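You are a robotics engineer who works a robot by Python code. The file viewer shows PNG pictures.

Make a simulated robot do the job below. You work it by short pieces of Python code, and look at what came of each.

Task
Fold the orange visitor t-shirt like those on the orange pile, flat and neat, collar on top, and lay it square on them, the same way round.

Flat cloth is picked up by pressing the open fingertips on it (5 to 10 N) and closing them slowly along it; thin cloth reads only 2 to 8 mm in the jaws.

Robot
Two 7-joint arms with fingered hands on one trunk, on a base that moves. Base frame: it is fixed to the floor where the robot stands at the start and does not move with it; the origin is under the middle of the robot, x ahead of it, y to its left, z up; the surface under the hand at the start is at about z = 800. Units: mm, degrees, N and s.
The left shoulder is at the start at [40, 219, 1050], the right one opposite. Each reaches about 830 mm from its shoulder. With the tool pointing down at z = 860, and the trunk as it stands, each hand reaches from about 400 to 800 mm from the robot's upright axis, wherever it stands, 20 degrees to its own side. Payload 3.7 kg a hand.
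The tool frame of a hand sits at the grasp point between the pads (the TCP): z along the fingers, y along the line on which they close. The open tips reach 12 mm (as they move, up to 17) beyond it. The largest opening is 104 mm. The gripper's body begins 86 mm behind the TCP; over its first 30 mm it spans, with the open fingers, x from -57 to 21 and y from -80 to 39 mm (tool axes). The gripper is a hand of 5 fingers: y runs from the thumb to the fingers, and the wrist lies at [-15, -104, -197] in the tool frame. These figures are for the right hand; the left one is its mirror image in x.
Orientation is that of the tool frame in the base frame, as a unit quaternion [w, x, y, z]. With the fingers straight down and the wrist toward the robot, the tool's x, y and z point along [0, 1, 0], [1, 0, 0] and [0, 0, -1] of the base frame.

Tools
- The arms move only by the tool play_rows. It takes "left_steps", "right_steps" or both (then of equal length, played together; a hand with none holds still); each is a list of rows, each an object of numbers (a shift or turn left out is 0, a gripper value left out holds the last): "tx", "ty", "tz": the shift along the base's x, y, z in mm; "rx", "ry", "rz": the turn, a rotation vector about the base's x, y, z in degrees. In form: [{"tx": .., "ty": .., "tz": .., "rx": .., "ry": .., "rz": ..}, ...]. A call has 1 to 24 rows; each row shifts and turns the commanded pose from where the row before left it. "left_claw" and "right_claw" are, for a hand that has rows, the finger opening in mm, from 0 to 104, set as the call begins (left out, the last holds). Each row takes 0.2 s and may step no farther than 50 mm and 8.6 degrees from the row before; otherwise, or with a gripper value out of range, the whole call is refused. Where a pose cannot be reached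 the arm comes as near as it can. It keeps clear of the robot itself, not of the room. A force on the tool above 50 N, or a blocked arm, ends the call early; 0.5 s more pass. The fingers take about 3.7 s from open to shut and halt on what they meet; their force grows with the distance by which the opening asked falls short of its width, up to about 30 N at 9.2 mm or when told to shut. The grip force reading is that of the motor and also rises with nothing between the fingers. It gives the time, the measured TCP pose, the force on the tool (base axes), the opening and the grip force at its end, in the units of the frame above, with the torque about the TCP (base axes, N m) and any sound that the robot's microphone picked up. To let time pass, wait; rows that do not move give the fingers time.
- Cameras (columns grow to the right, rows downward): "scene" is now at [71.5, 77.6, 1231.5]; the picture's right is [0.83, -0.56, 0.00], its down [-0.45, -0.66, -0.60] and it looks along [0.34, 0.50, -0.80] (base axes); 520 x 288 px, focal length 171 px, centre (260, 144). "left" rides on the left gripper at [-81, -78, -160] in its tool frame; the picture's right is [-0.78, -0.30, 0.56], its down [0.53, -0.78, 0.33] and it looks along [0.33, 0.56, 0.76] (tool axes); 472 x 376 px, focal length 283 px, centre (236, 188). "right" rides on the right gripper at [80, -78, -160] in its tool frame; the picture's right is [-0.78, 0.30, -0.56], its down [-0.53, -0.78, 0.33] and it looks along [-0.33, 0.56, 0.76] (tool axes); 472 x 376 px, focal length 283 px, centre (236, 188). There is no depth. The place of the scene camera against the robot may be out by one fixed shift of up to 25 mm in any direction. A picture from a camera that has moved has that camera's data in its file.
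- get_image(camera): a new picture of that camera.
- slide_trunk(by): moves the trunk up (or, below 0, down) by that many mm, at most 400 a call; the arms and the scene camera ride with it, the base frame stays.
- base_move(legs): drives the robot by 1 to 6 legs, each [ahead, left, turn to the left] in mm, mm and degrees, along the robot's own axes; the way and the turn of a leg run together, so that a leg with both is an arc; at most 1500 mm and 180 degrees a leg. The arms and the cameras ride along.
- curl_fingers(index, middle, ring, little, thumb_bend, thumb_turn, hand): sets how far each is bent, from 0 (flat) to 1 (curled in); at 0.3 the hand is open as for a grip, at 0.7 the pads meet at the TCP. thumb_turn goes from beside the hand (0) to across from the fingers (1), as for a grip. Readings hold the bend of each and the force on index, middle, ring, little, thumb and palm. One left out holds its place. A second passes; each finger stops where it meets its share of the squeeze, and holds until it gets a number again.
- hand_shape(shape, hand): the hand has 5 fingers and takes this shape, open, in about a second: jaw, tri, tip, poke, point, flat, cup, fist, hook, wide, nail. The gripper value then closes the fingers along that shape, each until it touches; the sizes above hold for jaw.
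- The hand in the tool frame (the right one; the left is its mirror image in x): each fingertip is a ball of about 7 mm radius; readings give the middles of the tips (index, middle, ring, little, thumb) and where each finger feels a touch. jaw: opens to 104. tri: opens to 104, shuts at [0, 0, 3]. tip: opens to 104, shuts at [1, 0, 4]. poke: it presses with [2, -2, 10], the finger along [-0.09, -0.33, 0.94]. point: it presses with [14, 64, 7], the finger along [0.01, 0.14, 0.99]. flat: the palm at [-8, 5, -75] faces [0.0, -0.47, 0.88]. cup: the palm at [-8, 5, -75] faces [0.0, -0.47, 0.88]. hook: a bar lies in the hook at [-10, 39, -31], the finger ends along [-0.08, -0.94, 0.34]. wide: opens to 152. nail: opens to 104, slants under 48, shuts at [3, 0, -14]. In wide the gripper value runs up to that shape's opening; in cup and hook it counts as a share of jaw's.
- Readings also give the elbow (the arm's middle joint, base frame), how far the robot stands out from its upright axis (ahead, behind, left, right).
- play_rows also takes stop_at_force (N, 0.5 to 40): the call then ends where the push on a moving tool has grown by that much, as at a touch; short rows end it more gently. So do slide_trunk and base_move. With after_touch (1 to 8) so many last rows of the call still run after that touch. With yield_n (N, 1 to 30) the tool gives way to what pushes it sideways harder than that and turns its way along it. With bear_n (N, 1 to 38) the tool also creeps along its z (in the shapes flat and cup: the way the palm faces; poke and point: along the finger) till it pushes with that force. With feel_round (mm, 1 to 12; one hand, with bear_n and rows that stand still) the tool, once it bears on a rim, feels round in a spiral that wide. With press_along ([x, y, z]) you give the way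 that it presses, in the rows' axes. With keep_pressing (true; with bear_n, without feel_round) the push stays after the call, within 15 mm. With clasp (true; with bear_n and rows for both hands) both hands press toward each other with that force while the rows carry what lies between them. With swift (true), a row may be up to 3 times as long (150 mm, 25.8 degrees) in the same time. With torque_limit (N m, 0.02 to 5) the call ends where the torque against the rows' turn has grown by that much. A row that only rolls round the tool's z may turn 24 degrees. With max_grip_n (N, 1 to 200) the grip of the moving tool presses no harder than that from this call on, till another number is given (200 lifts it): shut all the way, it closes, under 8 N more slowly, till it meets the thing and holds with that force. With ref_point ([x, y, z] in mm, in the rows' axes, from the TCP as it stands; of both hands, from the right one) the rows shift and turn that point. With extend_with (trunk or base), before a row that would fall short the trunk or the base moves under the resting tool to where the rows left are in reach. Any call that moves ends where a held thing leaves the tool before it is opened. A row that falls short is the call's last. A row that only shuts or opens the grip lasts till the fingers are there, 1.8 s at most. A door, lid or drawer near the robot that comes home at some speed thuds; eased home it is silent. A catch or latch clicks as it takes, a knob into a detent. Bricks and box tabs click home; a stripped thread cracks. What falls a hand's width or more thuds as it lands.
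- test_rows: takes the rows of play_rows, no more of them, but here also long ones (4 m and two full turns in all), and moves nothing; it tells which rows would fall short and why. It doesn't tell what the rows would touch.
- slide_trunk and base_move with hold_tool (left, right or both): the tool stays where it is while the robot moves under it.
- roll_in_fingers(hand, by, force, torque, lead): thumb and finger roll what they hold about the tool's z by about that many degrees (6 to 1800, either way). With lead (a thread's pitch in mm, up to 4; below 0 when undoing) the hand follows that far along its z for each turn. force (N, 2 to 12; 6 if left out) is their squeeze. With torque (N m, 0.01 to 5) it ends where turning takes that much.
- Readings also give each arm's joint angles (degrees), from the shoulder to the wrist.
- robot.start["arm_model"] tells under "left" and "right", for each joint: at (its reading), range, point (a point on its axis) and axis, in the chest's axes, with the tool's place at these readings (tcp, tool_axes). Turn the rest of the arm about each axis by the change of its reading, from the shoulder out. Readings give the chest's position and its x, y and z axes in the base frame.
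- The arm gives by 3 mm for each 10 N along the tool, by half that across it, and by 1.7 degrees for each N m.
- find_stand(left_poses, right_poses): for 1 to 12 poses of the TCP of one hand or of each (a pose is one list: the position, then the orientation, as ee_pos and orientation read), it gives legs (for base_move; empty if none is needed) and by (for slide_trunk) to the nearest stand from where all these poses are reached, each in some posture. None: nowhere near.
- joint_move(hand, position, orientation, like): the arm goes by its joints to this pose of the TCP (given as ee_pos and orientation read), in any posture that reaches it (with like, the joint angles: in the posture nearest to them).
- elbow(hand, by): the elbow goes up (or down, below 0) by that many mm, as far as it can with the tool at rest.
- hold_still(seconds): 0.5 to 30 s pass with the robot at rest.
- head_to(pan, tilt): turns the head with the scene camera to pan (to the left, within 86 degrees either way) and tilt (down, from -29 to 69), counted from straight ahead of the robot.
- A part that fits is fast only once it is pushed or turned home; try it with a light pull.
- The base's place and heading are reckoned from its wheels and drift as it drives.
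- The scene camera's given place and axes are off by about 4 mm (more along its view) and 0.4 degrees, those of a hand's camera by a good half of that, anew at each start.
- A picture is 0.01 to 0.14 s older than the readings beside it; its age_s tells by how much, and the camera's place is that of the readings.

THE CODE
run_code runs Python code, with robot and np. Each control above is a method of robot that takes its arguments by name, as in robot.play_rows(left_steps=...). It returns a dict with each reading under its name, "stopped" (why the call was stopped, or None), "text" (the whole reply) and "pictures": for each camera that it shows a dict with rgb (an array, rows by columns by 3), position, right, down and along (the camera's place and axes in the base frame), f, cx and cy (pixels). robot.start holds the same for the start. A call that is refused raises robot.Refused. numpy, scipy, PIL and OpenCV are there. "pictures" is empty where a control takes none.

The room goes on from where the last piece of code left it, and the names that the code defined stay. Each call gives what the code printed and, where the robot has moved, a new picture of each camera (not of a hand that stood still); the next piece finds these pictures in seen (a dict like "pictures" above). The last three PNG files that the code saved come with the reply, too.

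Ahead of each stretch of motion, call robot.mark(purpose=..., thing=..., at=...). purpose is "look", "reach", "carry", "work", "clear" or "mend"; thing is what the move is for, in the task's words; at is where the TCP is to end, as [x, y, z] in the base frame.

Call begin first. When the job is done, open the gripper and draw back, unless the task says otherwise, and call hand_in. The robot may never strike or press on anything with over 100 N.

Request:
begin()

```text
The code runs in /workdir/runs/start0.
clock: 0.0
left_ee_pos: [371.4, 449.8, 1084.8]
left_orientation: [-0.002, 0.707, 0.707, -0.004]
left_force: [0.0, 0.0, 0.0]
left_moment: [0.0, 0.0, 0.0]
left_gripper_width: 103.6
left_grip_force: 0.0
left_shape: jaw
left_bend: [0.3, 0.3, 0.3, 0.3, 0.3, 0.97]
left_finger forces: [0.1, 0.1, 0.1, 0.0, 0.0, 0.1]
left_fingertips: [[-5.8, 58.5, 3.0], [10.8, 59.3, 3.4], [28.5, 60.9, -0.1], [43.5, 57.1, -19.0], [0.2, -59.2, 1.7]]
left_joint angles: [16.1, 99.2, 23.2, 104.0, 98.9, -90.3, 17.4]
left_elbow: [41.1, 531.1, 1110.9]
right_ee_pos: [423.1, 65.8, 1012.3]
right_orientation: [0.001, 0.71, 0.704, 0.0]
right_force: [0.0, 0.0, 0.0]
right_moment: [0.0, 0.0, 0.0]
right_gripper_width: 103.6
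right_grip_force: 0.1
right_shape: jaw
right_bend: [0.3, 0.3, 0.3, 0.3, 0.3, 0.97]
right_finger forces: [0.0, 0.0, 0.0, 0.0, 0.0, 0.0]
right_fingertips: [[6.2, 57.9, 3.1], [-10.6, 59.2, 4.6], [-27.7, 59.1, 0.3], [-42.7, 57.0, -18.9], [0.1, -58.7, 2.0]]
right_joint angles: [114.4, 7.9, -84.2, 101.3, -101.6, 96.6, -87.4]
right_elbow: [328.1, -243.1, 1183.0]
trunk travel left (down, up): [-287.0, 185.0]
robot x, y, heading: [0.5, 1.4, -0.1]
stands out: [500.0, 400.0, 600.0, 290.0]
chest position: [0.8, 2.4, 1049.2]
chest axes: [[1.0, 0.0, -0.0007], [0.0, 1.0, -0.0023], [0.0007, 0.0023, 1.0]]
head pan, tilt: [55.9, 52.7]
at 0 s; pictures: scene, right, left
```

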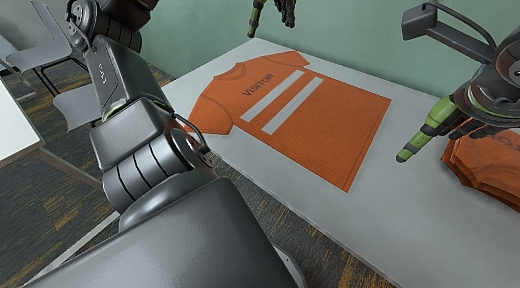

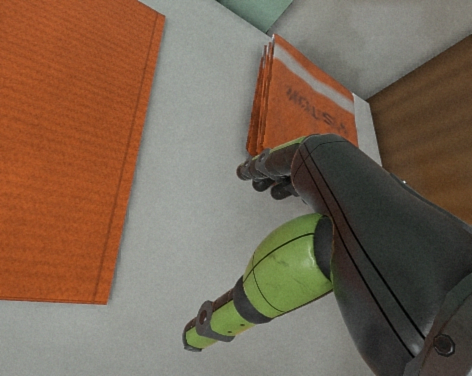

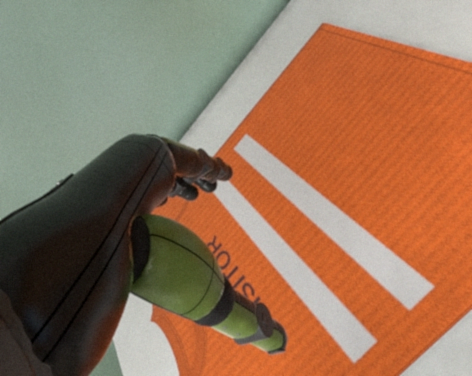

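```python
import numpy as np, cv2
from PIL import Image
print(robot.start.keys())
print(robot.start['arm_model'])
for k,p in robot.start['pictures'].items():
    print(k,{a:b for a,b in p.items() if a!='rgb'})
def big(p,name,s=3):
    im=Image.fromarray(p['rgb']); im=im.resize((im.width*s,im.height*s),Image.LANCZOS); im.save(name)
for k,p in robot.start['pictures'].items(): big(p,f's_{k}.png',3)
```

```text
dict_keys(['stopped', 'text', 'clock', 'left_ee_pos', 'left_orientation', 'left_force', 'left_moment', 'left_gripper_width', 'left_grip_force', 'left_shape', 'left_bend', 'left_finger forces', 'left_fingertips', 'left_joint angles', 'left_elbow', 'right_ee_pos', 'right_orientation', 'right_force', 'right_moment', 'right_gripper_width', 'right_grip_force', 'right_shape', 'right_bend', 'right_finger forces', 'right_fingertips', 'right_joint angles', 'right_elbow', 'trunk travel left (down, up)', 'robot x, y, heading', 'stands out', 'chest position', 'chest axes', 'head pan, tilt', 'pictures', 'arm_model'])
{'left': {'at': [16.07, 99.21, 23.21, 104.0, 98.9, -90.33, 17.44], 'range': [[-66.0, 170.0], [-23.0, 147.0], [-147.0, 147.0], [2.0, 144.0], [-164.0, 164.0], [-115.0, 115.0], [-172.0, 172.0]], 'point': [[39.3, 148.2, 1.0], [39.3, 216.7, 1.1], [35.0, 310.6, 16.0], [40.7, 528.4, 63.2], [115.0, 519.0, 122.9], [266.9, 459.0, 236.8], [299.7, 459.2, 192.7]], 'axis': [[0.0, -1.0, -0.0023], [0.9607, -0.0006, 0.2775], [0.0444, -0.9867, -0.1561], [0.6305, 0.1489, -0.7618], [-0.7627, 0.3014, -0.5722], [-0.2402, -0.9535, -0.1821], [-0.5962, -0.0032, 0.8028]], 'slides': [False, False, False, False, False, False, False], 'tcp': [369.9, 444.7, 38.8], 'tool_axes': [[-0.0005, 1.0, 0.0036], [1.0, 0.0005, -0.007], [-0.007, 0.0036, -1.0]]}, 'right': {'at': [114.44, 7.88, -84.16, 101.34,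 -101.55, 96.61, -87.4], 'range': [[-66.0, 170.0], [-23.0, 147.0], [-147.0, 147.0], [2.0, 144.0], [-164.0, 164.0], [-115.0, 115.0], [-172.0, 172.0]], 'point': [[39.3, -153.1, 0.3], [39.3, -221.6, 0.1], [125.0, -234.7, 39.1], [326.9, -245.7, 133.2], [335.8, -151.5, 148.2], [316.5, 46.2, 161.7], [349.7, 46.1, 117.9]], 'axis': [[0.0, -1.0, -0.0023], [0.4143, 0.0021, -0.9101], [0.9015, -0.1381, 0.4101], [-0.4249, -0.1028, 0.8994], [-0.0968, 0.993, 0.0678], [-0.7967, -0.0365, -0.6032], [0.6037, -0.0026, -0.7972]], 'slides': [False, False, False, False, False, False, False], 'tcp': [421.6, 61.0, -35.2], 'tool_axes': [[0.0087, 1.0, 0.0033], [1.0, -0.0087, 0.0024], [0.0024, 0.0033, -1.0]]}}
scene {'position': array([  71.5,   77.6, 1231.5]), 'right': array([ 8.284e-01, -5.602e-01,  7.000e-04]), 'down': array([-0.4463, -0.6608, -0.6034]), 'along': array([ 0.3385,  0.4996, -0.7974]), 'f': 170.8, 'cx': 260.0, 'cy': 144.0, 'age_s': 0.051}
right {'position': array([ 345.3,  146.2, 1170.3]), 'right': array([ 0.2887, -0.7783,  0.5576]), 'down': array([-0.7814, -0.5281, -0.3325]), 'along': array([ 0.5532, -0.3398, -0.7606]), 'f': 283.2, 'cx': 236.0, 'cy': 188.0, 'age_s': 0.047}
left {'position': array([ 294.6,  369.1, 1245.7]), 'right': array([-0.3008, -0.7764, -0.5538]), 'down': array([-0.7799,  0.5345, -0.3257]), 'along': array([ 0.549 ,  0.3339, -0.7663]), 'f': 283.2, 'cx': 236.0, 'cy': 188.0, 'age_s': 0.035}
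at 0 s; pictures: s_scene.png, s_right.png, s_left.png
```

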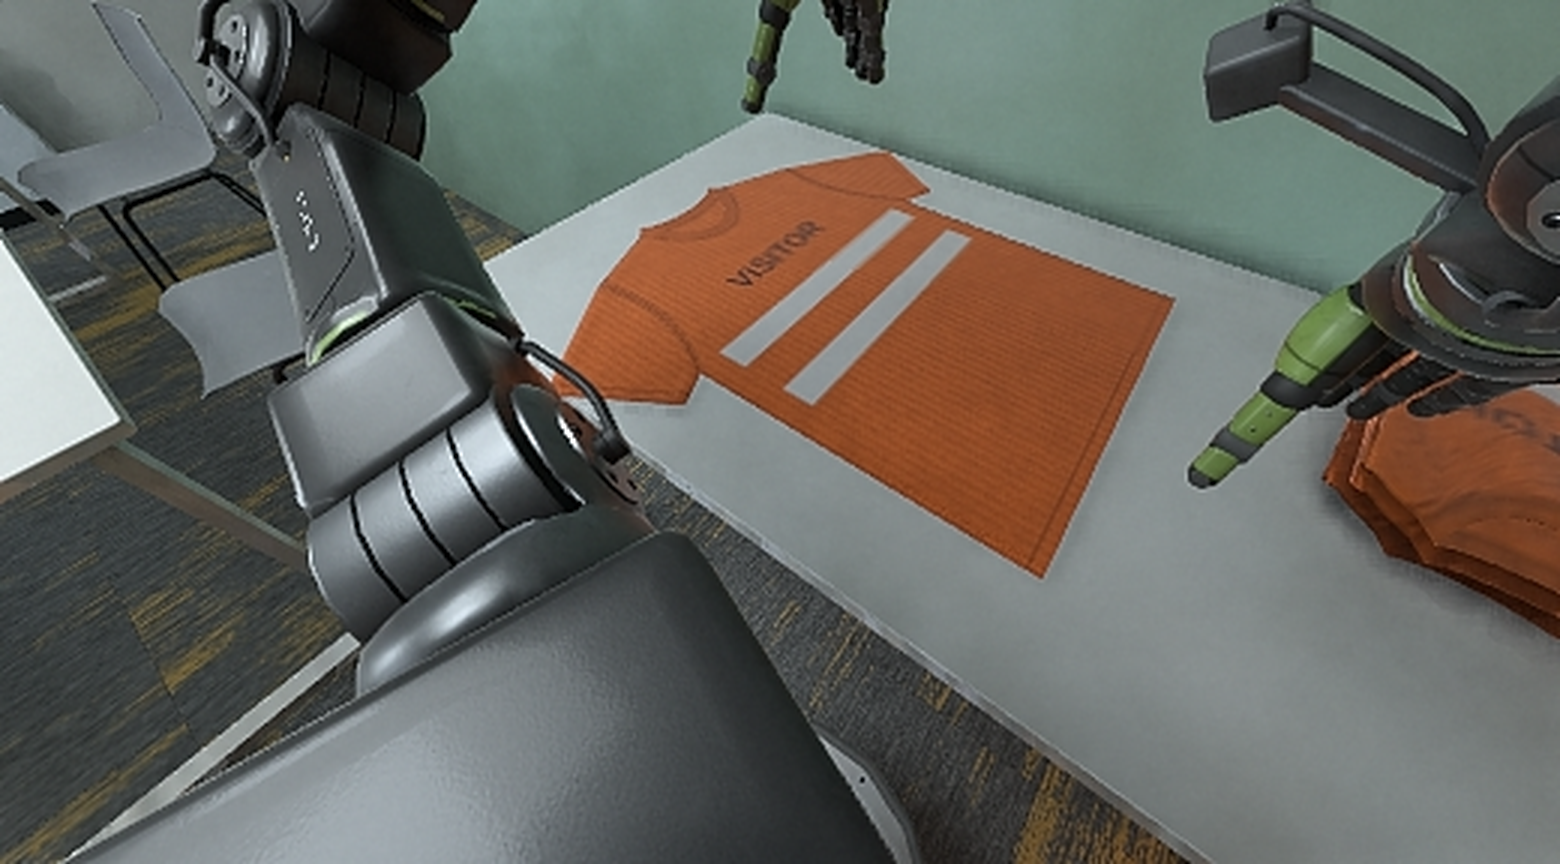

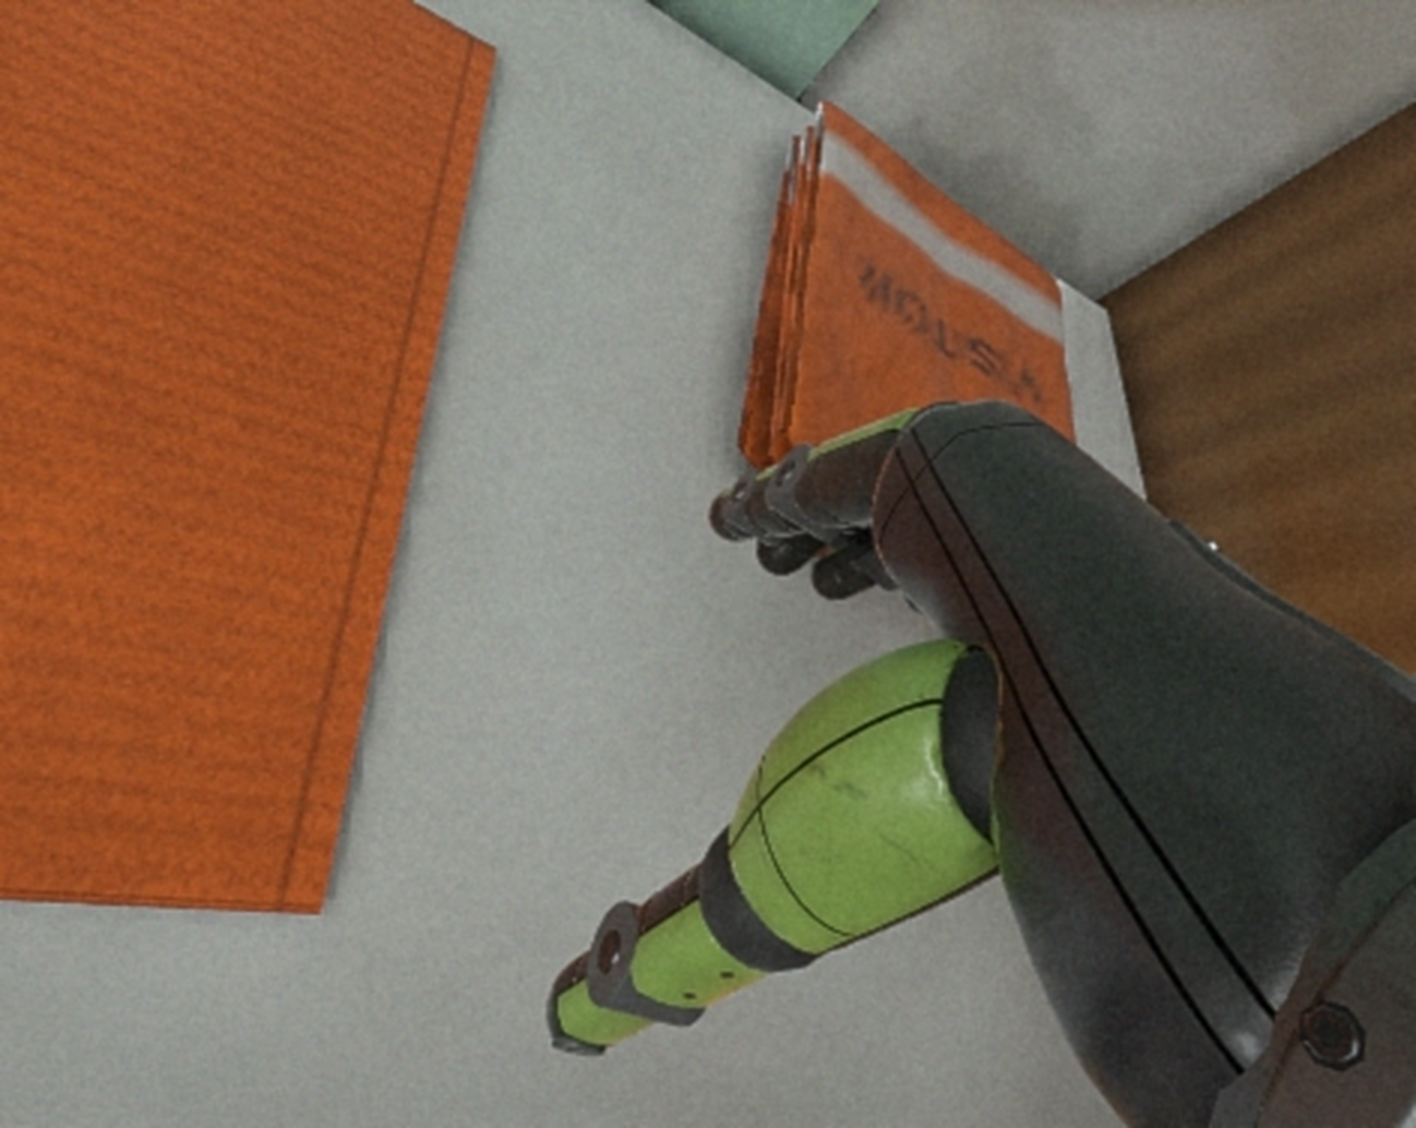

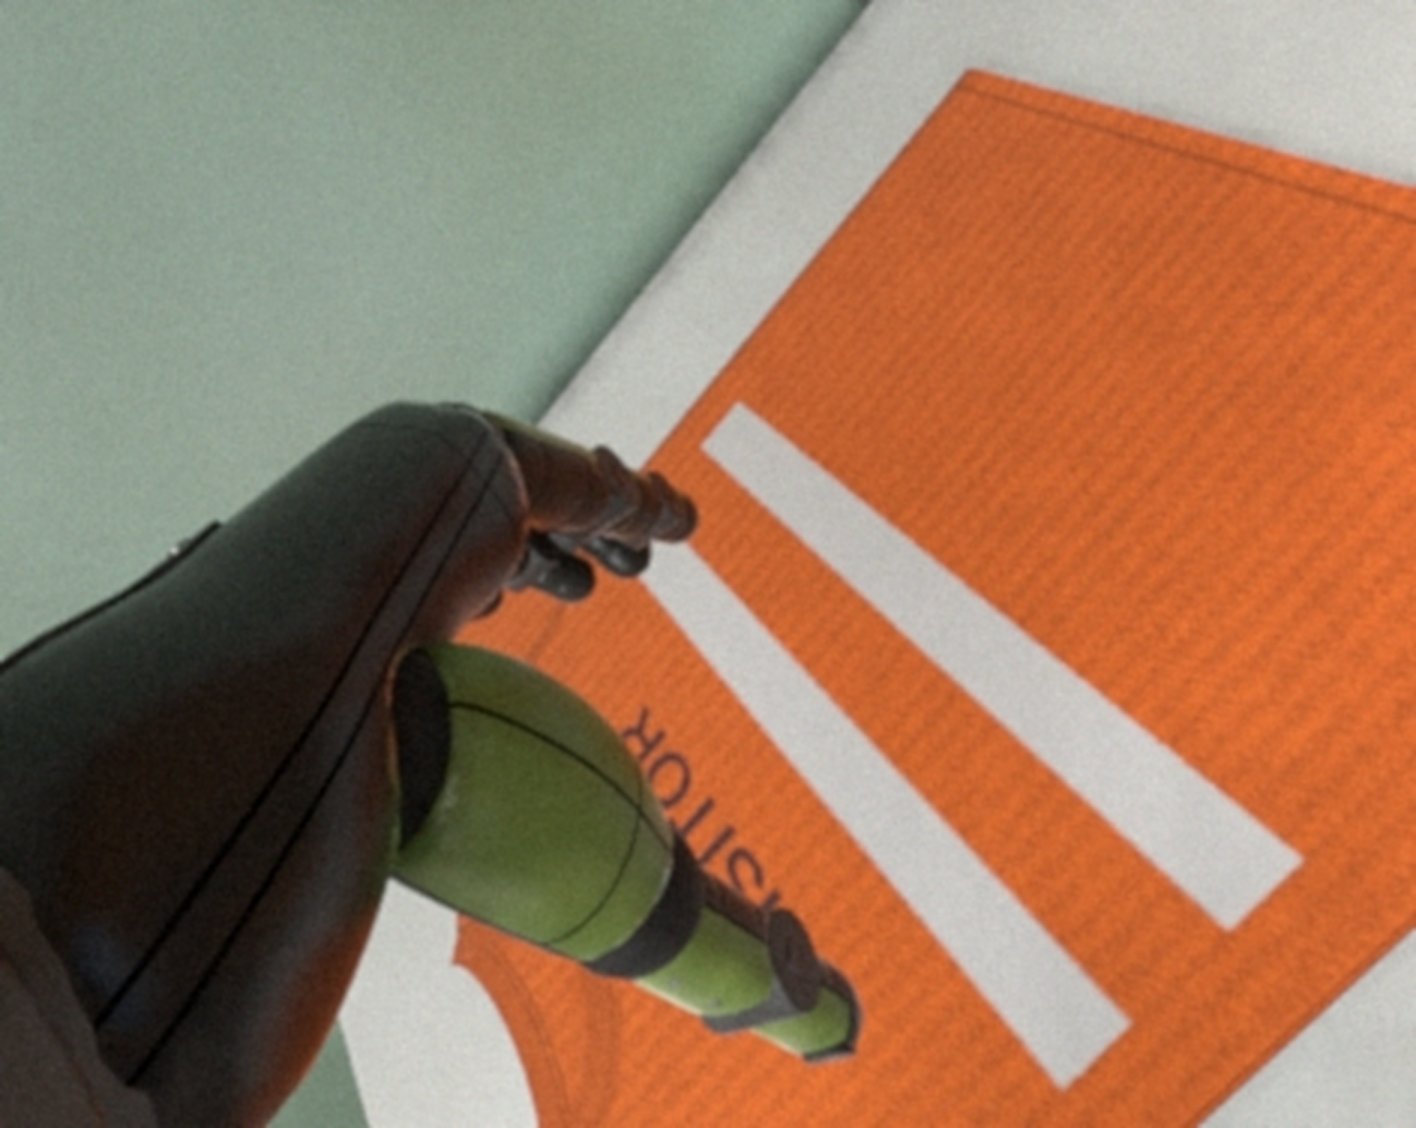

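```python
from PIL import ImageDraw
def ray(p,u,v):
    d=np.array(p['along'])+np.array(p['right'])*(u-p['cx'])/p['f']+np.array(p['down'])*(v-p['cy'])/p['f']
    return np.array(p['position'],float),d/np.linalg.norm(d)
def bp(p,u,v,z=800):
    o,d=ray(p,u,v); return o+d*(z-o[2])/d[2]
def proj(p,P):
    P=np.asarray(P,float)-np.array(p['position'])
    a=P@np.array(p['along'])
    return np.stack([p['cx']+p['f']*(P@np.array(p['right']))/a,p['cy']+p['f']*(P@np.array(p['down']))/a],-1),a
def tri(obs):
    A=np.zeros((3,3));b=np.zeros(3)
    for p,u,v in obs:
        o,d=ray(p,u,v);M=np.eye(3)-np.outer(d,d);A+=M;b+=M@o
    X=np.linalg.solve(A,b)
    return X,[round(float(np.linalg.norm(np.cross(X-ray(p,u,v)[0],ray(p,u,v)[1]))),1) for p,u,v in obs]
def ortho(p,name=None,z=800,xr=(150,1000),yr=(-600,1100),s=1.0,grid=100):
    # image: up = +x, left = +y
    xs=np.arange(xr[1],xr[0],-1/s); ys=np.arange(yr[1],yr[0],-1/s)
    X,Y=np.meshgrid(xs,ys,indexing='ij')
    uv,a=proj(p,np.stack([X,Y,np.full_like(X,z)],-1))
    uv=uv-0.5
    uv[a<=1]=-100
    im=cv2.remap(p['rgb'],uv[...,0].astype(np.float32),uv[...,1].astype(np.float32),cv2.INTER_CUBIC)
    I=Image.fromarray(im)
    if grid:
        d=ImageDraw.Draw(I,'RGBA')
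        for x in range(int(np.ceil(xr[0]/grid)*grid),int(xr[1]),grid):
            r=(xr[1]-x)*s; d.line([(0,r),(I.width,r)],fill=(0,255,255,70)); d.text((2,r),str(x),fill=(255,255,0,255))
        for y in range(int(np.ceil(yr[0]/grid)*grid),int(yr[1]),grid):
            c=(yr[1]-y)*s; d.line([(c,0),(c,I.height)],fill=(0,255,255,70)); d.text((c+2,2),str(y),fill=(255,255,0,255))
    if name: I.save(name)
    return I
S0=robot.start['pictures']
for k in S0: ortho(S0[k],f'o_{k}.png',s=0.9)
print(tri([(S0['scene'],1174/3,298/3),(S0['right'],495/3,48/3),(S0['left'],968/3,69/3)]))
print(tri([(S0['right'],495/3,48/3),(S0['left'],968/3,69/3)]))
print(tri([(S0['scene'],1043/3,578/3),(S0['right'],321/3,913/3)]))
```

```text
(array([846.18779761, 241.95461235, 791.81751485]), [13.0, 10.2, 3.7])
(array([844.38586836, 239.24634042, 800.64761868]), [3.9, 3.9])
(array([377.95864361,  82.52107031, 769.76488817]), [7.0, 7.0])
at 0 s; pictures: o_scene.png, o_right.png, o_left.png
```

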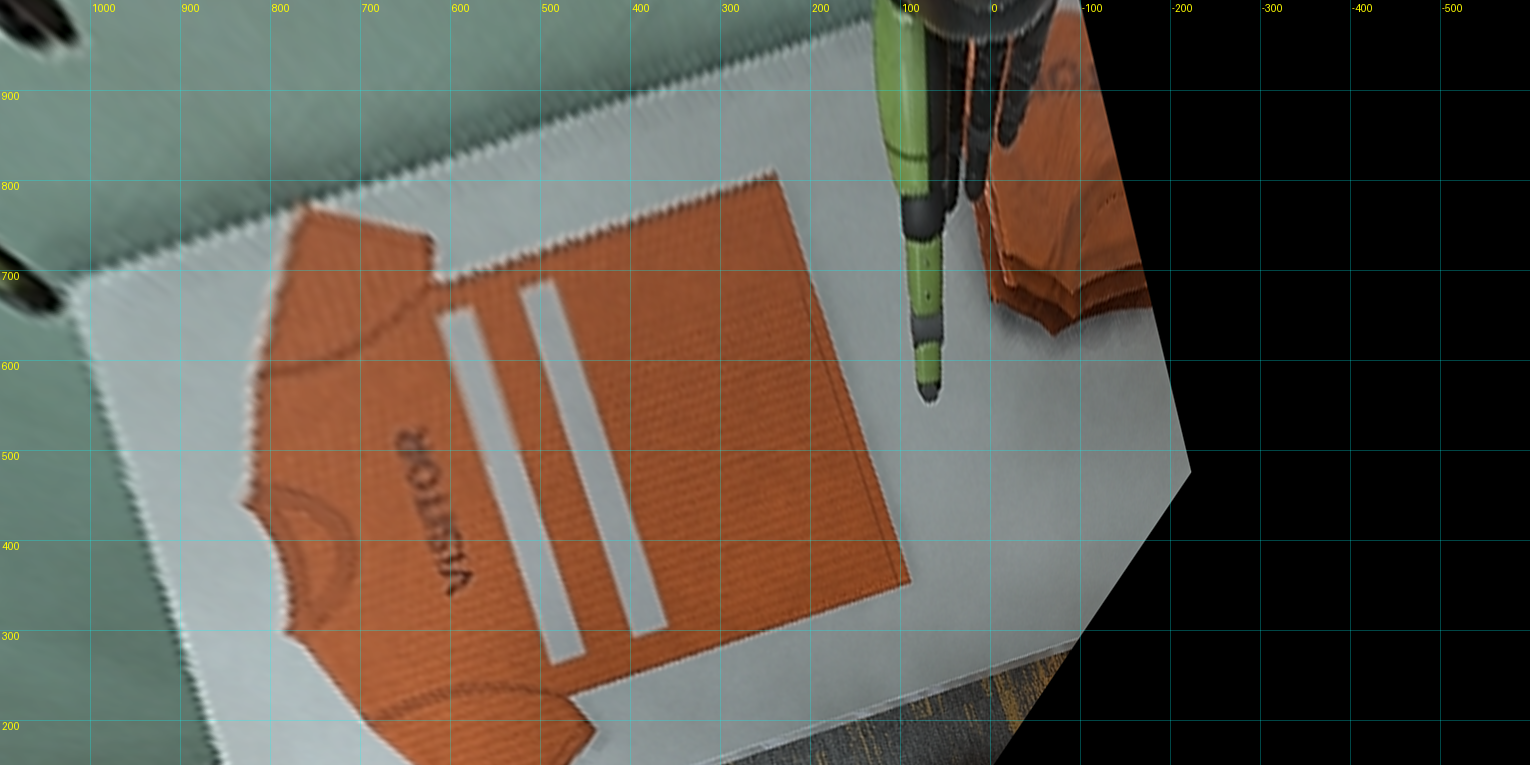

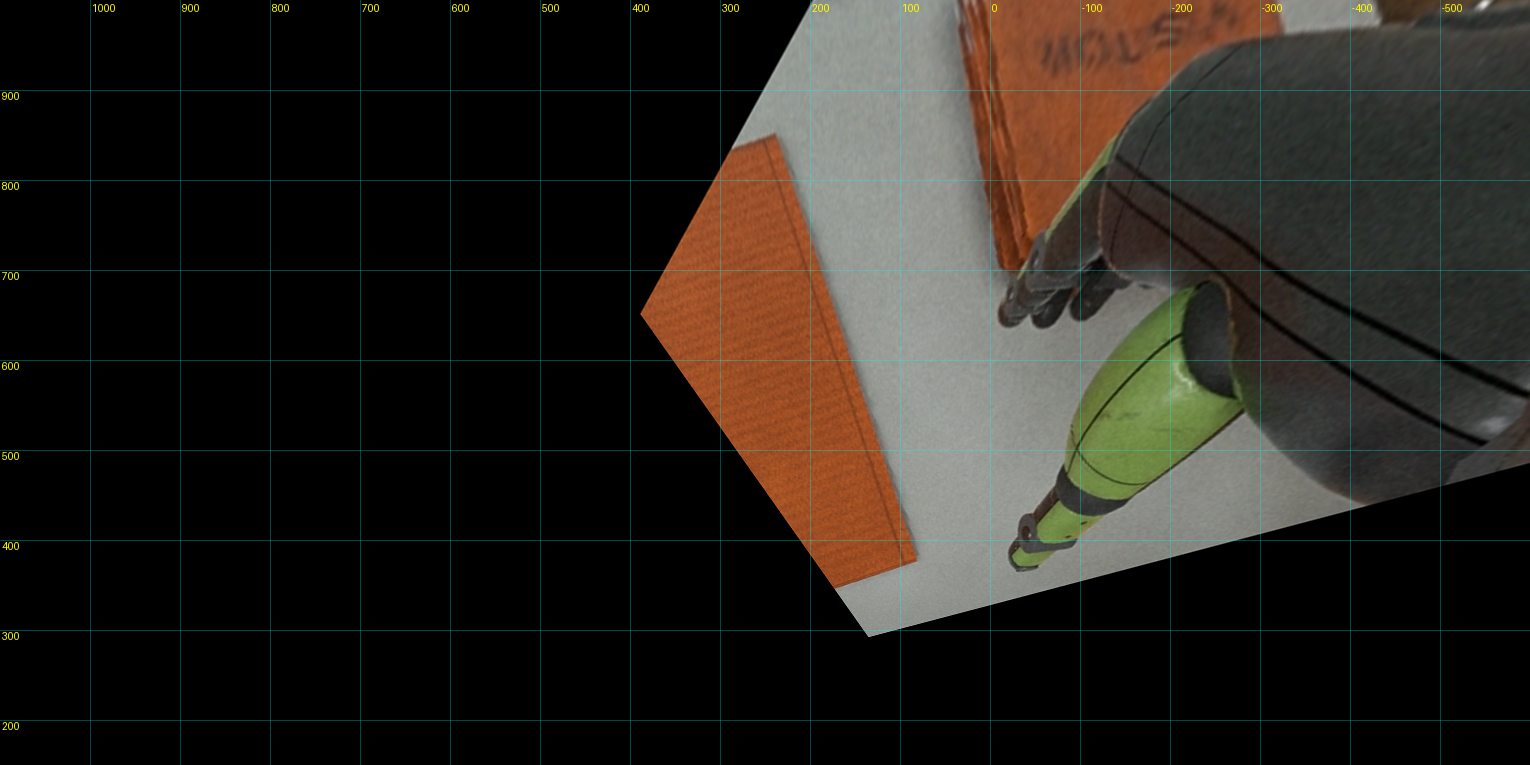

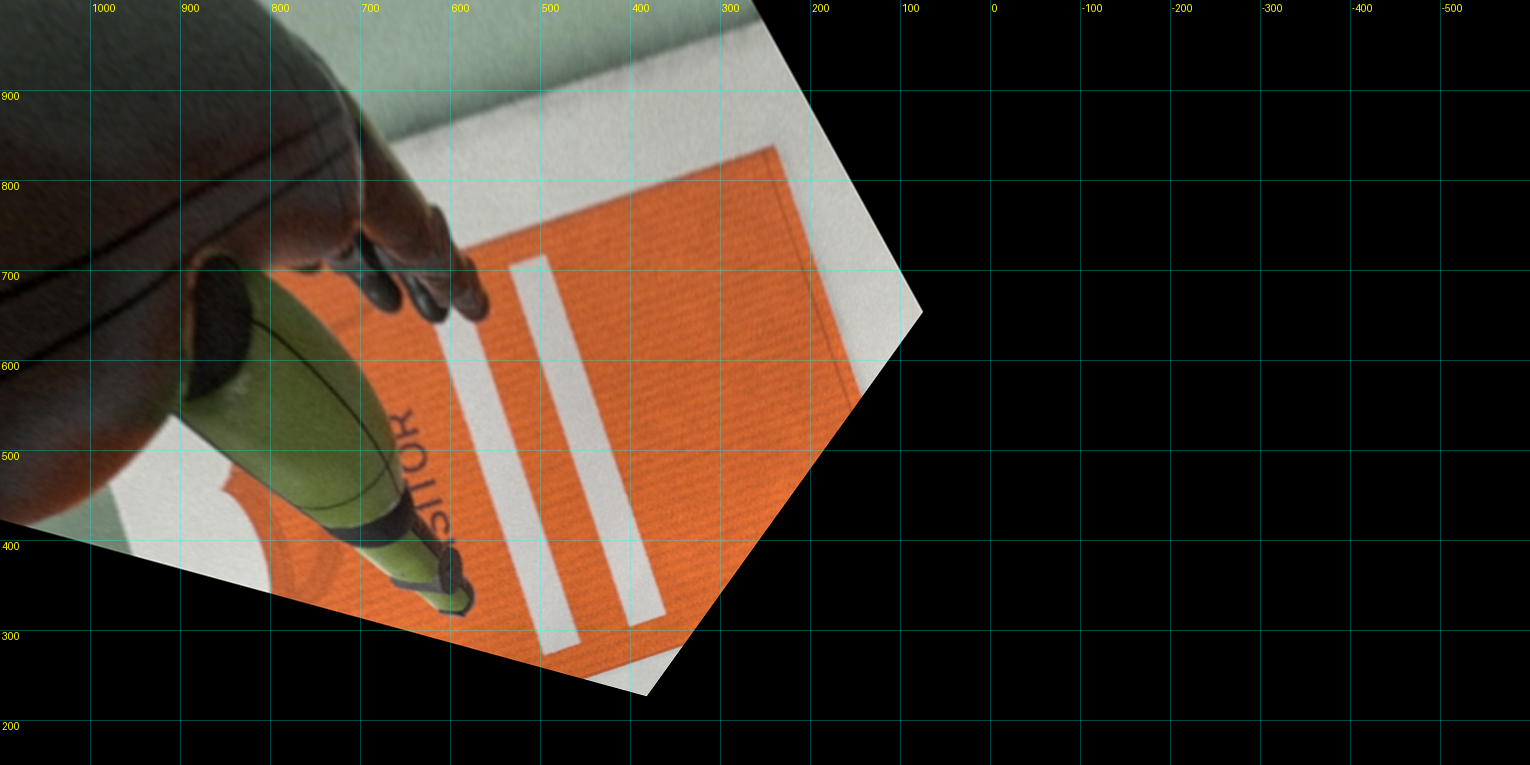

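```python
robot.mark(purpose="look", thing="orange pile", at=list(robot.start['right_ee_pos']))
r=robot.head_to(pan=-12,tilt=42)
print(r['text'])
p=robot.get_image(camera='scene')
print(p.keys())
P1=p['pictures']['scene']
big(P1,'a.png',3)
```

```text
clock: 1.8
left_ee_pos: [371.5, 450.1, 1084.4]
left_orientation: [-0.002, 0.707, 0.707, -0.004]
left_force: [-0.3, 0.0, 0.2]
left_moment: [0.0, -0.03, 0.01]
left_gripper_width: 103.6
left_grip_force: 0.2
left_shape: jaw
left_bend: [0.3, 0.3, 0.3, 0.3, 0.3, 0.97]
left_finger forces: [0.0, 0.0, 0.0, 0.0, 0.1, 0.0]
left_fingertips: [[-5.8, 58.5, 3.0], [10.8, 59.3, 3.4], [28.5, 60.9, -0.1], [43.5, 57.1, -19.0], [0.2, -59.2, 1.7]]
left_joint angles: [16.1, 99.1, 23.2, 103.9, 98.9, -90.3, 17.4]
left_elbow: [42.1, 530.9, 1111.0]
right_ee_pos: [423.3, 66.0, 1012.4]
right_orientation: [0.001, 0.71, 0.704, -0.001]
right_force: [0.1, 0.1, 0.0]
right_moment: [-0.01, 0.01, -0.01]
right_gripper_width: 103.6
right_grip_force: 0.2
right_shape: jaw
right_bend: [0.3, 0.3, 0.3, 0.3, 0.3, 0.97]
right_finger forces: [0.1, 0.0, 0.0, 0.0, 0.1, 0.0]
right_fingertips: [[6.2, 57.9, 3.1], [-10.6, 59.2, 4.6], [-27.7, 59.1, 0.3], [-42.7, 57.0, -18.9], [0.1, -58.7, 2.0]]
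right_joint angles: [114.4, 7.8, -84.2, 101.2, -101.5, 96.6, -87.5]
right_elbow: [327.8, -242.1, 1183.1]
trunk travel left (down, up): [-287.0, 185.0]
robot x, y, heading: [0.5, 1.4, -0.1]
stands out: [500.0, 400.0, 600.0, 290.0]
chest position: [0.9, 2.4, 1049.2]
chest axes: [[1.0, 0.0, -0.0007], [0.0, 1.0, -0.0023], [0.0007, 0.0023, 1.0]]
head pan, tilt: [-11.9, 42.0]
dict_keys(['stopped', 'text', 'taken', 'pictures'])
at 2 s; pictures: scene, a.png
```

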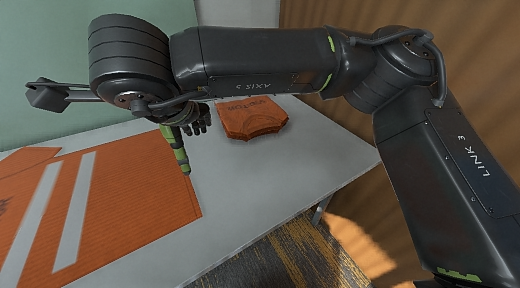

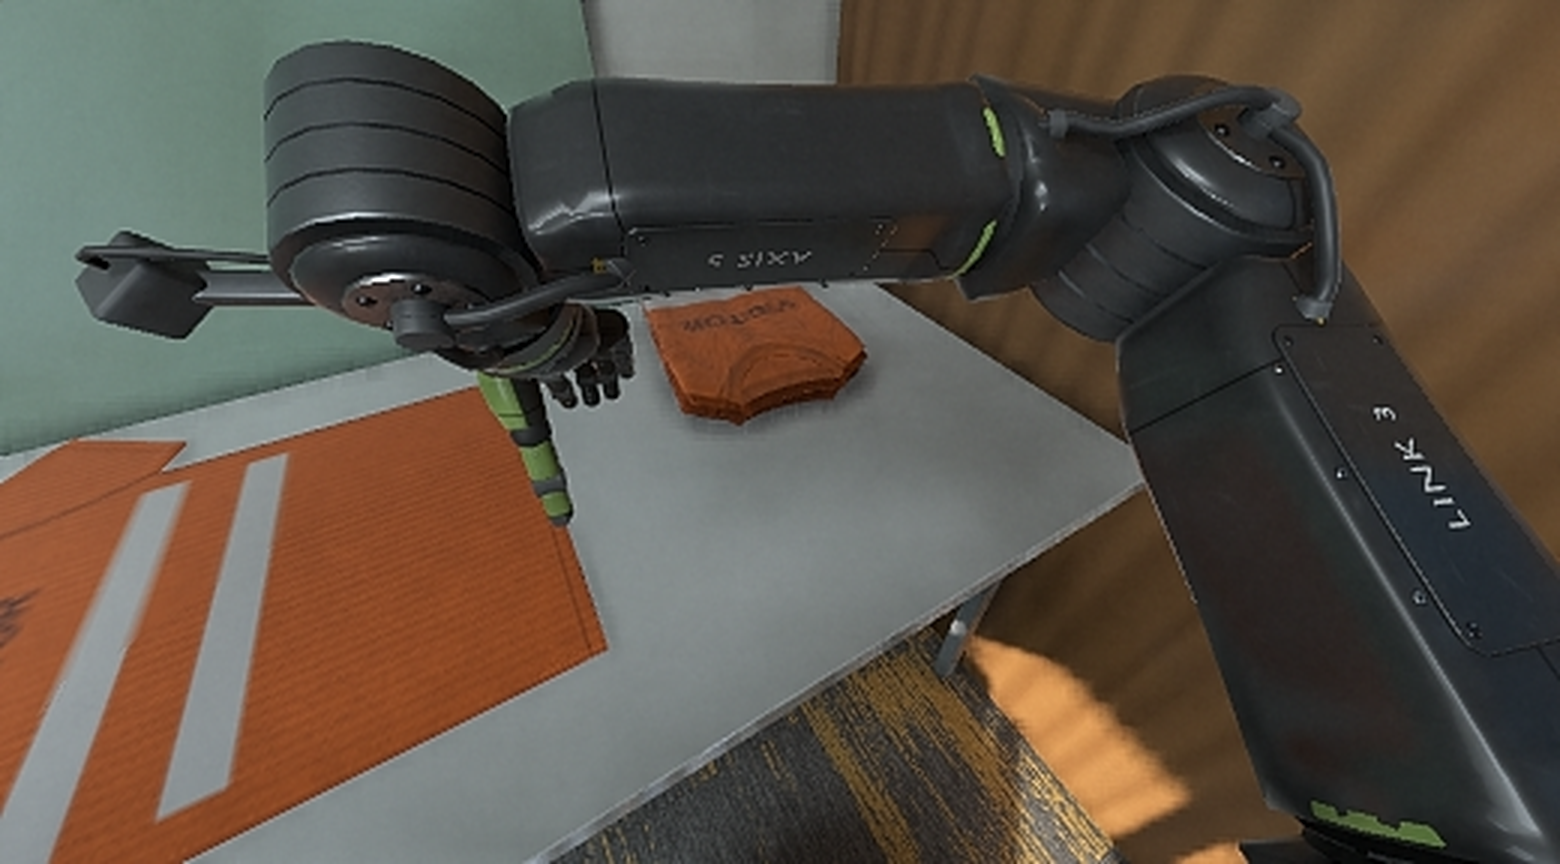

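```python
def snap(cam,n=6):
    ps=[robot.get_image(camera=cam)['pictures'][cam] for _ in range(n)]
    p=dict(ps[-1]); p['rgb']=np.clip(np.mean([q['rgb'].astype(float) for q in ps],0)+0.5,0,255).astype(np.uint8); return p
def crop(p,box,s,name,gain=1.0):
    a=np.clip(p['rgb'].astype(float)*gain,0,255).astype(np.uint8)
    im=Image.fromarray(a).crop(box); im=im.resize((im.width*s,im.height*s),Image.BICUBIC); im.save(name)
P1=snap('scene',10); R1=snap('right',10); L1=snap('left',10)
crop(P1,(200,85,300,150),14,'a.png',1.5)
crop(R1,(230,20,390,200),7,'b.png',1.5)
ortho(P1,'c.png',xr=(100,1200),yr=(-800,800),s=0.9)
print({a:b for a,b in P1.items() if a!='rgb'})
```

```text
{'position': array([ 121.8,  -18.5, 1249.9]), 'right': array([-0.2069, -0.9784,  0.0024]), 'down': array([-0.6549,  0.1367, -0.7432]), 'along': array([ 0.7268, -0.1553, -0.669 ]), 'f': 170.8, 'cx': 260.0, 'cy': 144.0, 'age_s': 0.038}
at 2 s; pictures: a.png, b.png, c.png
```

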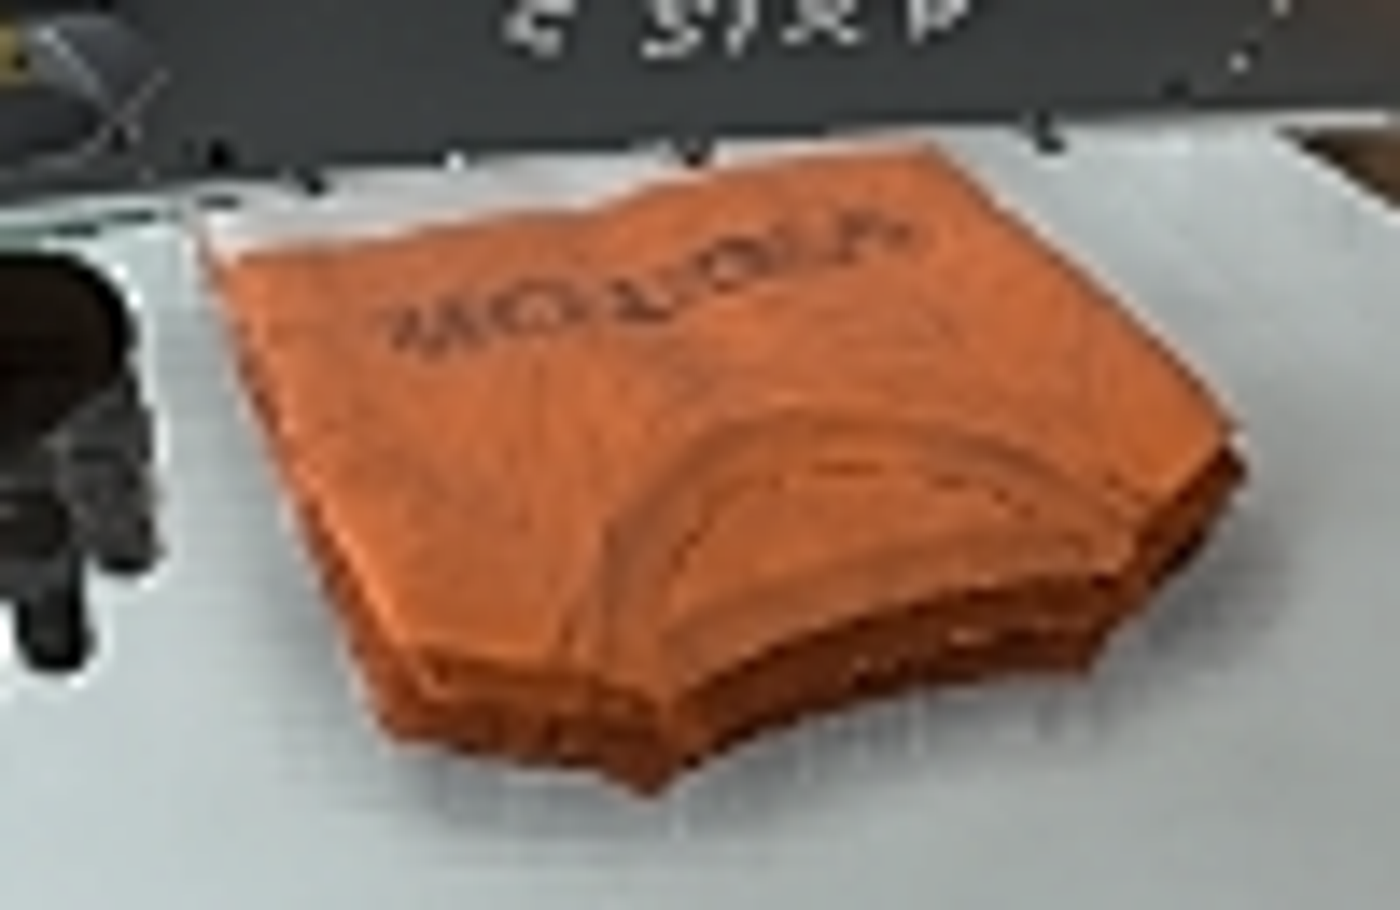

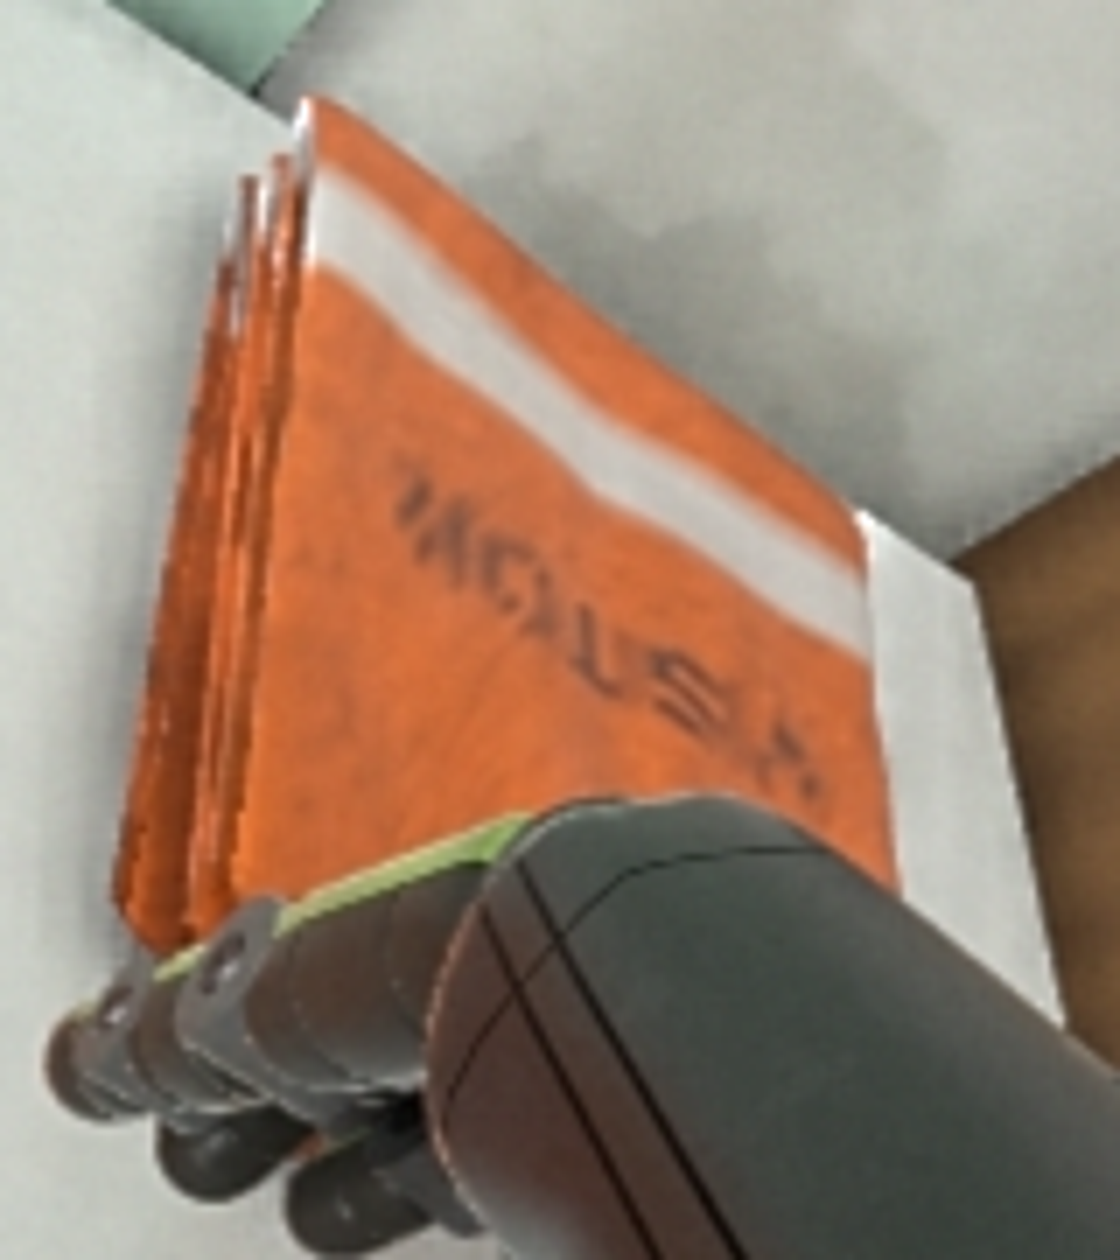

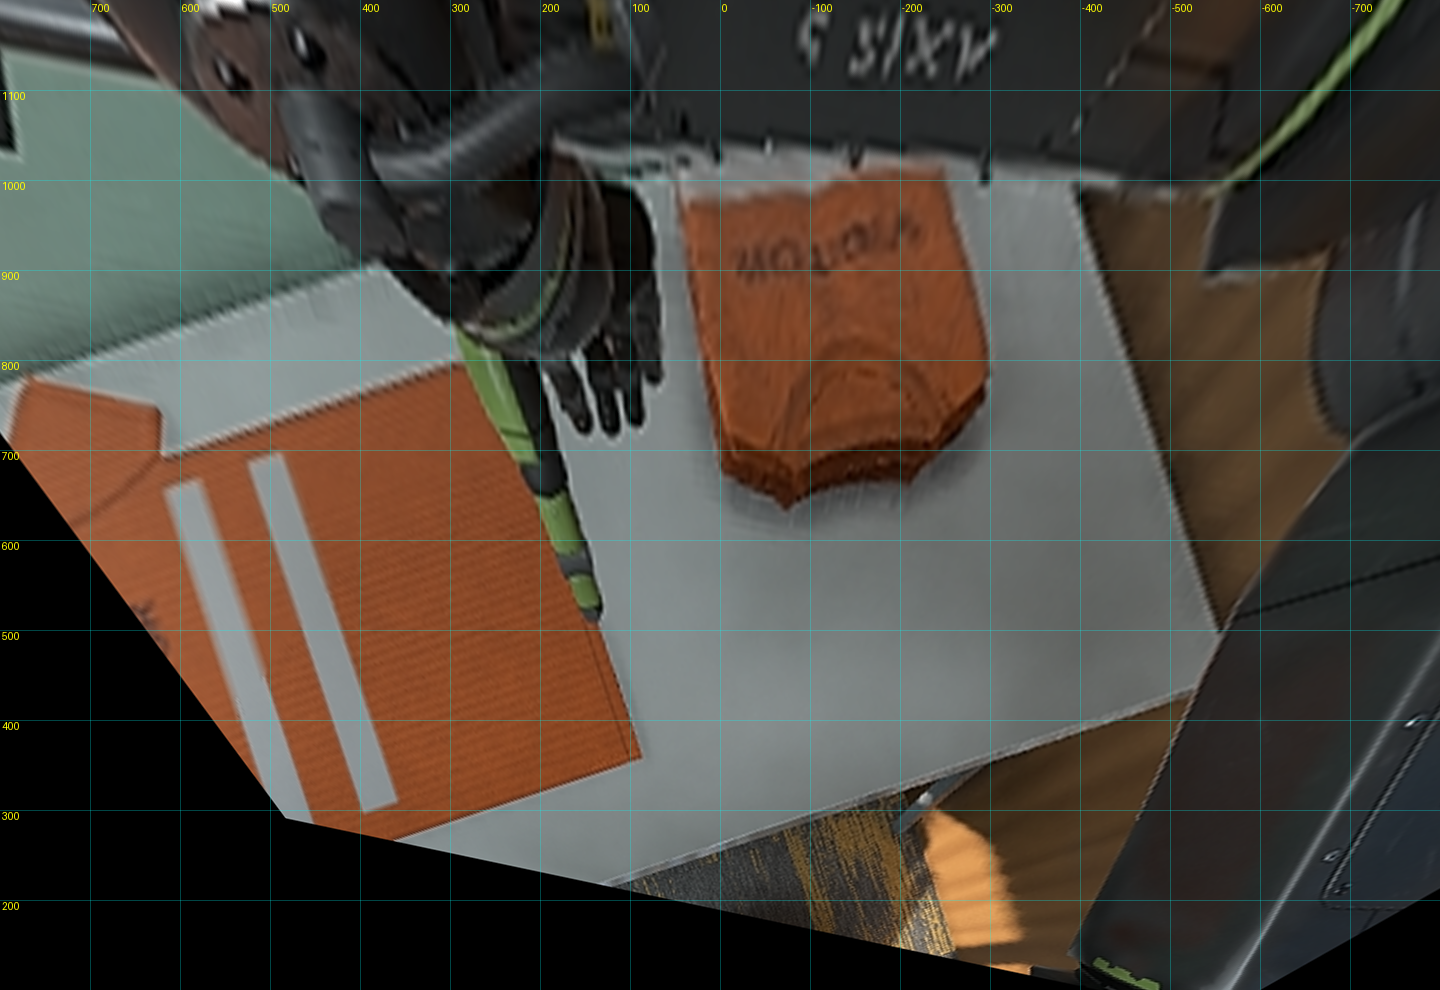

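```python
from scipy.optimize import least_squares
sc0=S0['scene']
obs={
 'hemF':[('s0',1174/3,298/3),('R',495/3,48/3),('L',968/3,69/3)],
 'hemN':[('s0',1043/3,578/3),('R',321/3,913/3),('s1',607/3,650/3)],
 's2a':[('s0',972/3,238/3),('L',738/3,402/3),('s1',288/3,454/3)],
 's2b':[('s0',948/3,230/3),('L',701/3,445/3),('s1',247/3,464/3)],
 's2c':[('s0',812/3,405/3),('L',1304/3,859/3),('s1',228/3,789/3)],
 's2d':[('s0',784/3,390/3),('L',1231/3,931/3),('s1',157/3,822/3)],
 's1c':[('s0',746/3,365/3),('L',1132/3,1023/3)],
 's1d':[('s0',720/3,352/3),('L',1065/3,1089/3)],
 'colF':[('s0',711/3,188/3),('L',453/3,963/3)],
}
cams={'s0':sc0,'s1':P1,'R':R1,'L':L1}
names=list(obs)
def res(x,zfix=None):
    off=x[:3]; z=x[3] if zfix is None else zfix; out=[]
    for i,n in enumerate(names):
        X=np.array([x[4+2*i],x[5+2*i],z])
        for c,u,v in obs[n]:
            p=dict(cams[c]); 
            if c[0]=='s': p['position']=p['position']+off
            uv,_=proj(p,X); out+=list(uv-[u,v])
    return np.array(out)
x0=[0,0,0,800]
for n in names:
    c,u,v=obs[n][1]; x0+=list(bp(cams[c],u,v)[:2])
for zf in (None,800):
    s=least_squares(res,x0,args=(zf,)); print(s.x[:4].round(1),np.std(s.fun)); 
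    print({n:s.x[4+2*i:6+2*i].round(0).tolist() for i,n in enumerate(names)})
OFF=s.x[:3]
def fix(p):
    q=dict(p); q['position']=np.array(p['position'])+OFF; return q
A=fix(sc0);B=fix(P1)
for nm,c,pts in [('near edge',A,[(640,455),(1215,862)]),('near edge',B,[(540,860),(1140,482)]),('far',A,[(765,112),(1320,290)]),('left',A,[(765,112),(490,258)]),('right',B,[(875,285),(1125,445)])]:
    q=[bp(c,u/3,v/3)[:2] for u,v in pts]; d=q[1]-q[0]
    print(nm,np.round(q),np.degrees(np.arctan2(d[1],d[0])))
```

```text
[  3.9  -9.6  16.7 799.3] 0.7158776698078116
{'hemF': [846.0, 240.0], 'hemN': [377.0, 81.0], 's2a': [719.0, 495.0], 's2b': [707.0, 534.0], 's2c': [318.0, 361.0], 's2d': [305.0, 400.0], 's1c': [286.0, 455.0], 's1d': [273.0, 495.0], 'colF': [457.0, 853.0]}
[ 4.0000e+00 -9.4000e+00  1.6900e+01  7.6001e+03] 0.7163660508811012
{'hemF': [845.0, 240.0], 'hemN': [376.0, 81.0], 's2a': [718.0, 495.0], 's2b': [706.0, 534.0], 's2c': [318.0, 361.0], 's2d': [305.0, 400.0], 's1c': [286.0, 455.0], 's1d': [273.0, 494.0], 'colF': [456.0, 852.0]}
near edge [[ 126.  407.]
 [ 305. -114.]] -70.99998295532947
near edge [[ 226.  123.]
 [ 452. -551.]] -71.42916854657814
far [[ 708. 1058.]
 [1027.  134.]] -70.95966295126104
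left [[ 708. 1058.]
 [  92.  856.]] -161.7853717160288
right [[1024. -413.]
 [ 514. -579.]] -161.97059091323058
at 2 s; pictures: none, as the robot has not moved
```

```python
TH=np.radians(18.6)
U=np.array([np.cos(TH),np.sin(TH),0]);V=np.array([-np.sin(TH),np.cos(TH),0]);Z=np.array([0,0,1.])
RT=np.stack([U,V,Z],1)   # table -> base
def t2b(p): return RT@np.asarray(p,float)
def b2t(p): return RT.T@np.asarray(p,float)
def camT(p):
    q=dict(p)
    for k in ('position','right','down','along'): q[k]=b2t(p[k])
    return q
At,Bt,Rt,Lt=camT(A),camT(B),camT(R1),camT(L1)
ortho(At,'a.png',xr=(150,1100),yr=(-400,900),s=1.1,grid=50)
ortho(Bt,'b.png',xr=(550,1100),yr=(-700,-100),s=2,z=845,grid=50)
ortho(Rt,'c.png',xr=(550,1100),yr=(-700,-100),s=2,z=845,grid=50)
for n,(u,v) in dict(hemF=(1174,298),hemN=(1043,578),colF=(711,188),colN=(641,232),shN=(604,283),shF=(783,168),slF1=(888,153),slF2=(930,190),pitF=(908,199),pitN=(700,375),slN2=(686,404),slN1=(545,398),s1d=(720,352),s1c=(746,365),s2d=(784,390),s2c=(812,405),tc=(765,112),tl=(490,258),ne1=(640,455),ne2=(1215,862),fe=(1320,290)).items():
    print(n,bp(At,u/3,v/3).round(0))
# pile features: scene crop (200,85,s14), right crop (230,20,s7)
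def sB(u,v): return (Bt,200+u/14,85+v/14)
def sR(u,v): return (Rt,230+u/7,20+v/7)
print('stripe L',tri([sB(225,262),sR(312,268)]))
print('stripe R',tri([sB(925,145),sR(868,665)]))
print('stripe mid',tri([sB(600,212),sR(595,495)]))
print('T',tri([sB(640,312),sR(600,680)]))
print('bottom L corner',tri([sB(385,738),sR(115,910)]))
```

```text
hemF [874. -43. 800.]
hemN [376. -43. 800.]
colF [709. 659. 800.]
colN [543. 655. 800.]
shN [422. 602. 800.]
shF [840. 603. 800.]
slF1 [1005.  482.  800.]
slF2 [931. 357. 800.]
pitF [882. 372. 800.]
pitN [373. 374. 800.]
slN2 [330. 356. 800.]
slN1 [238. 492. 800.]
s1d [417. 381. 800.]
s1c [420. 341. 800.]
s2d [415. 280. 800.]
s2c [416. 241. 800.]
tc [1008.  777.  800.]
tl [360. 782. 800.]
ne1 [249. 346. 800.]
ne2 [ 253. -206.  800.]
fe [1016. -200.  800.]
stripe L (array([ 868.2840381 , -265.16218216,  854.27332064]), [0.8, 0.8])
stripe R (array([ 862.99642957, -550.56942696,  835.65505723]), [6.0, 6.0])
stripe mid (array([ 880.02127597, -414.90165956,  829.98508864]), [2.0, 2.0])
T (array([ 766.80496533, -375.97532386,  853.84507993]), [1.8, 1.8])
bottom L corner (array([ 656.0718002 , -230.86825601,  805.01913874]), [0.8, 0.8])
at 2 s; pictures: a.png, b.png, c.png
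```

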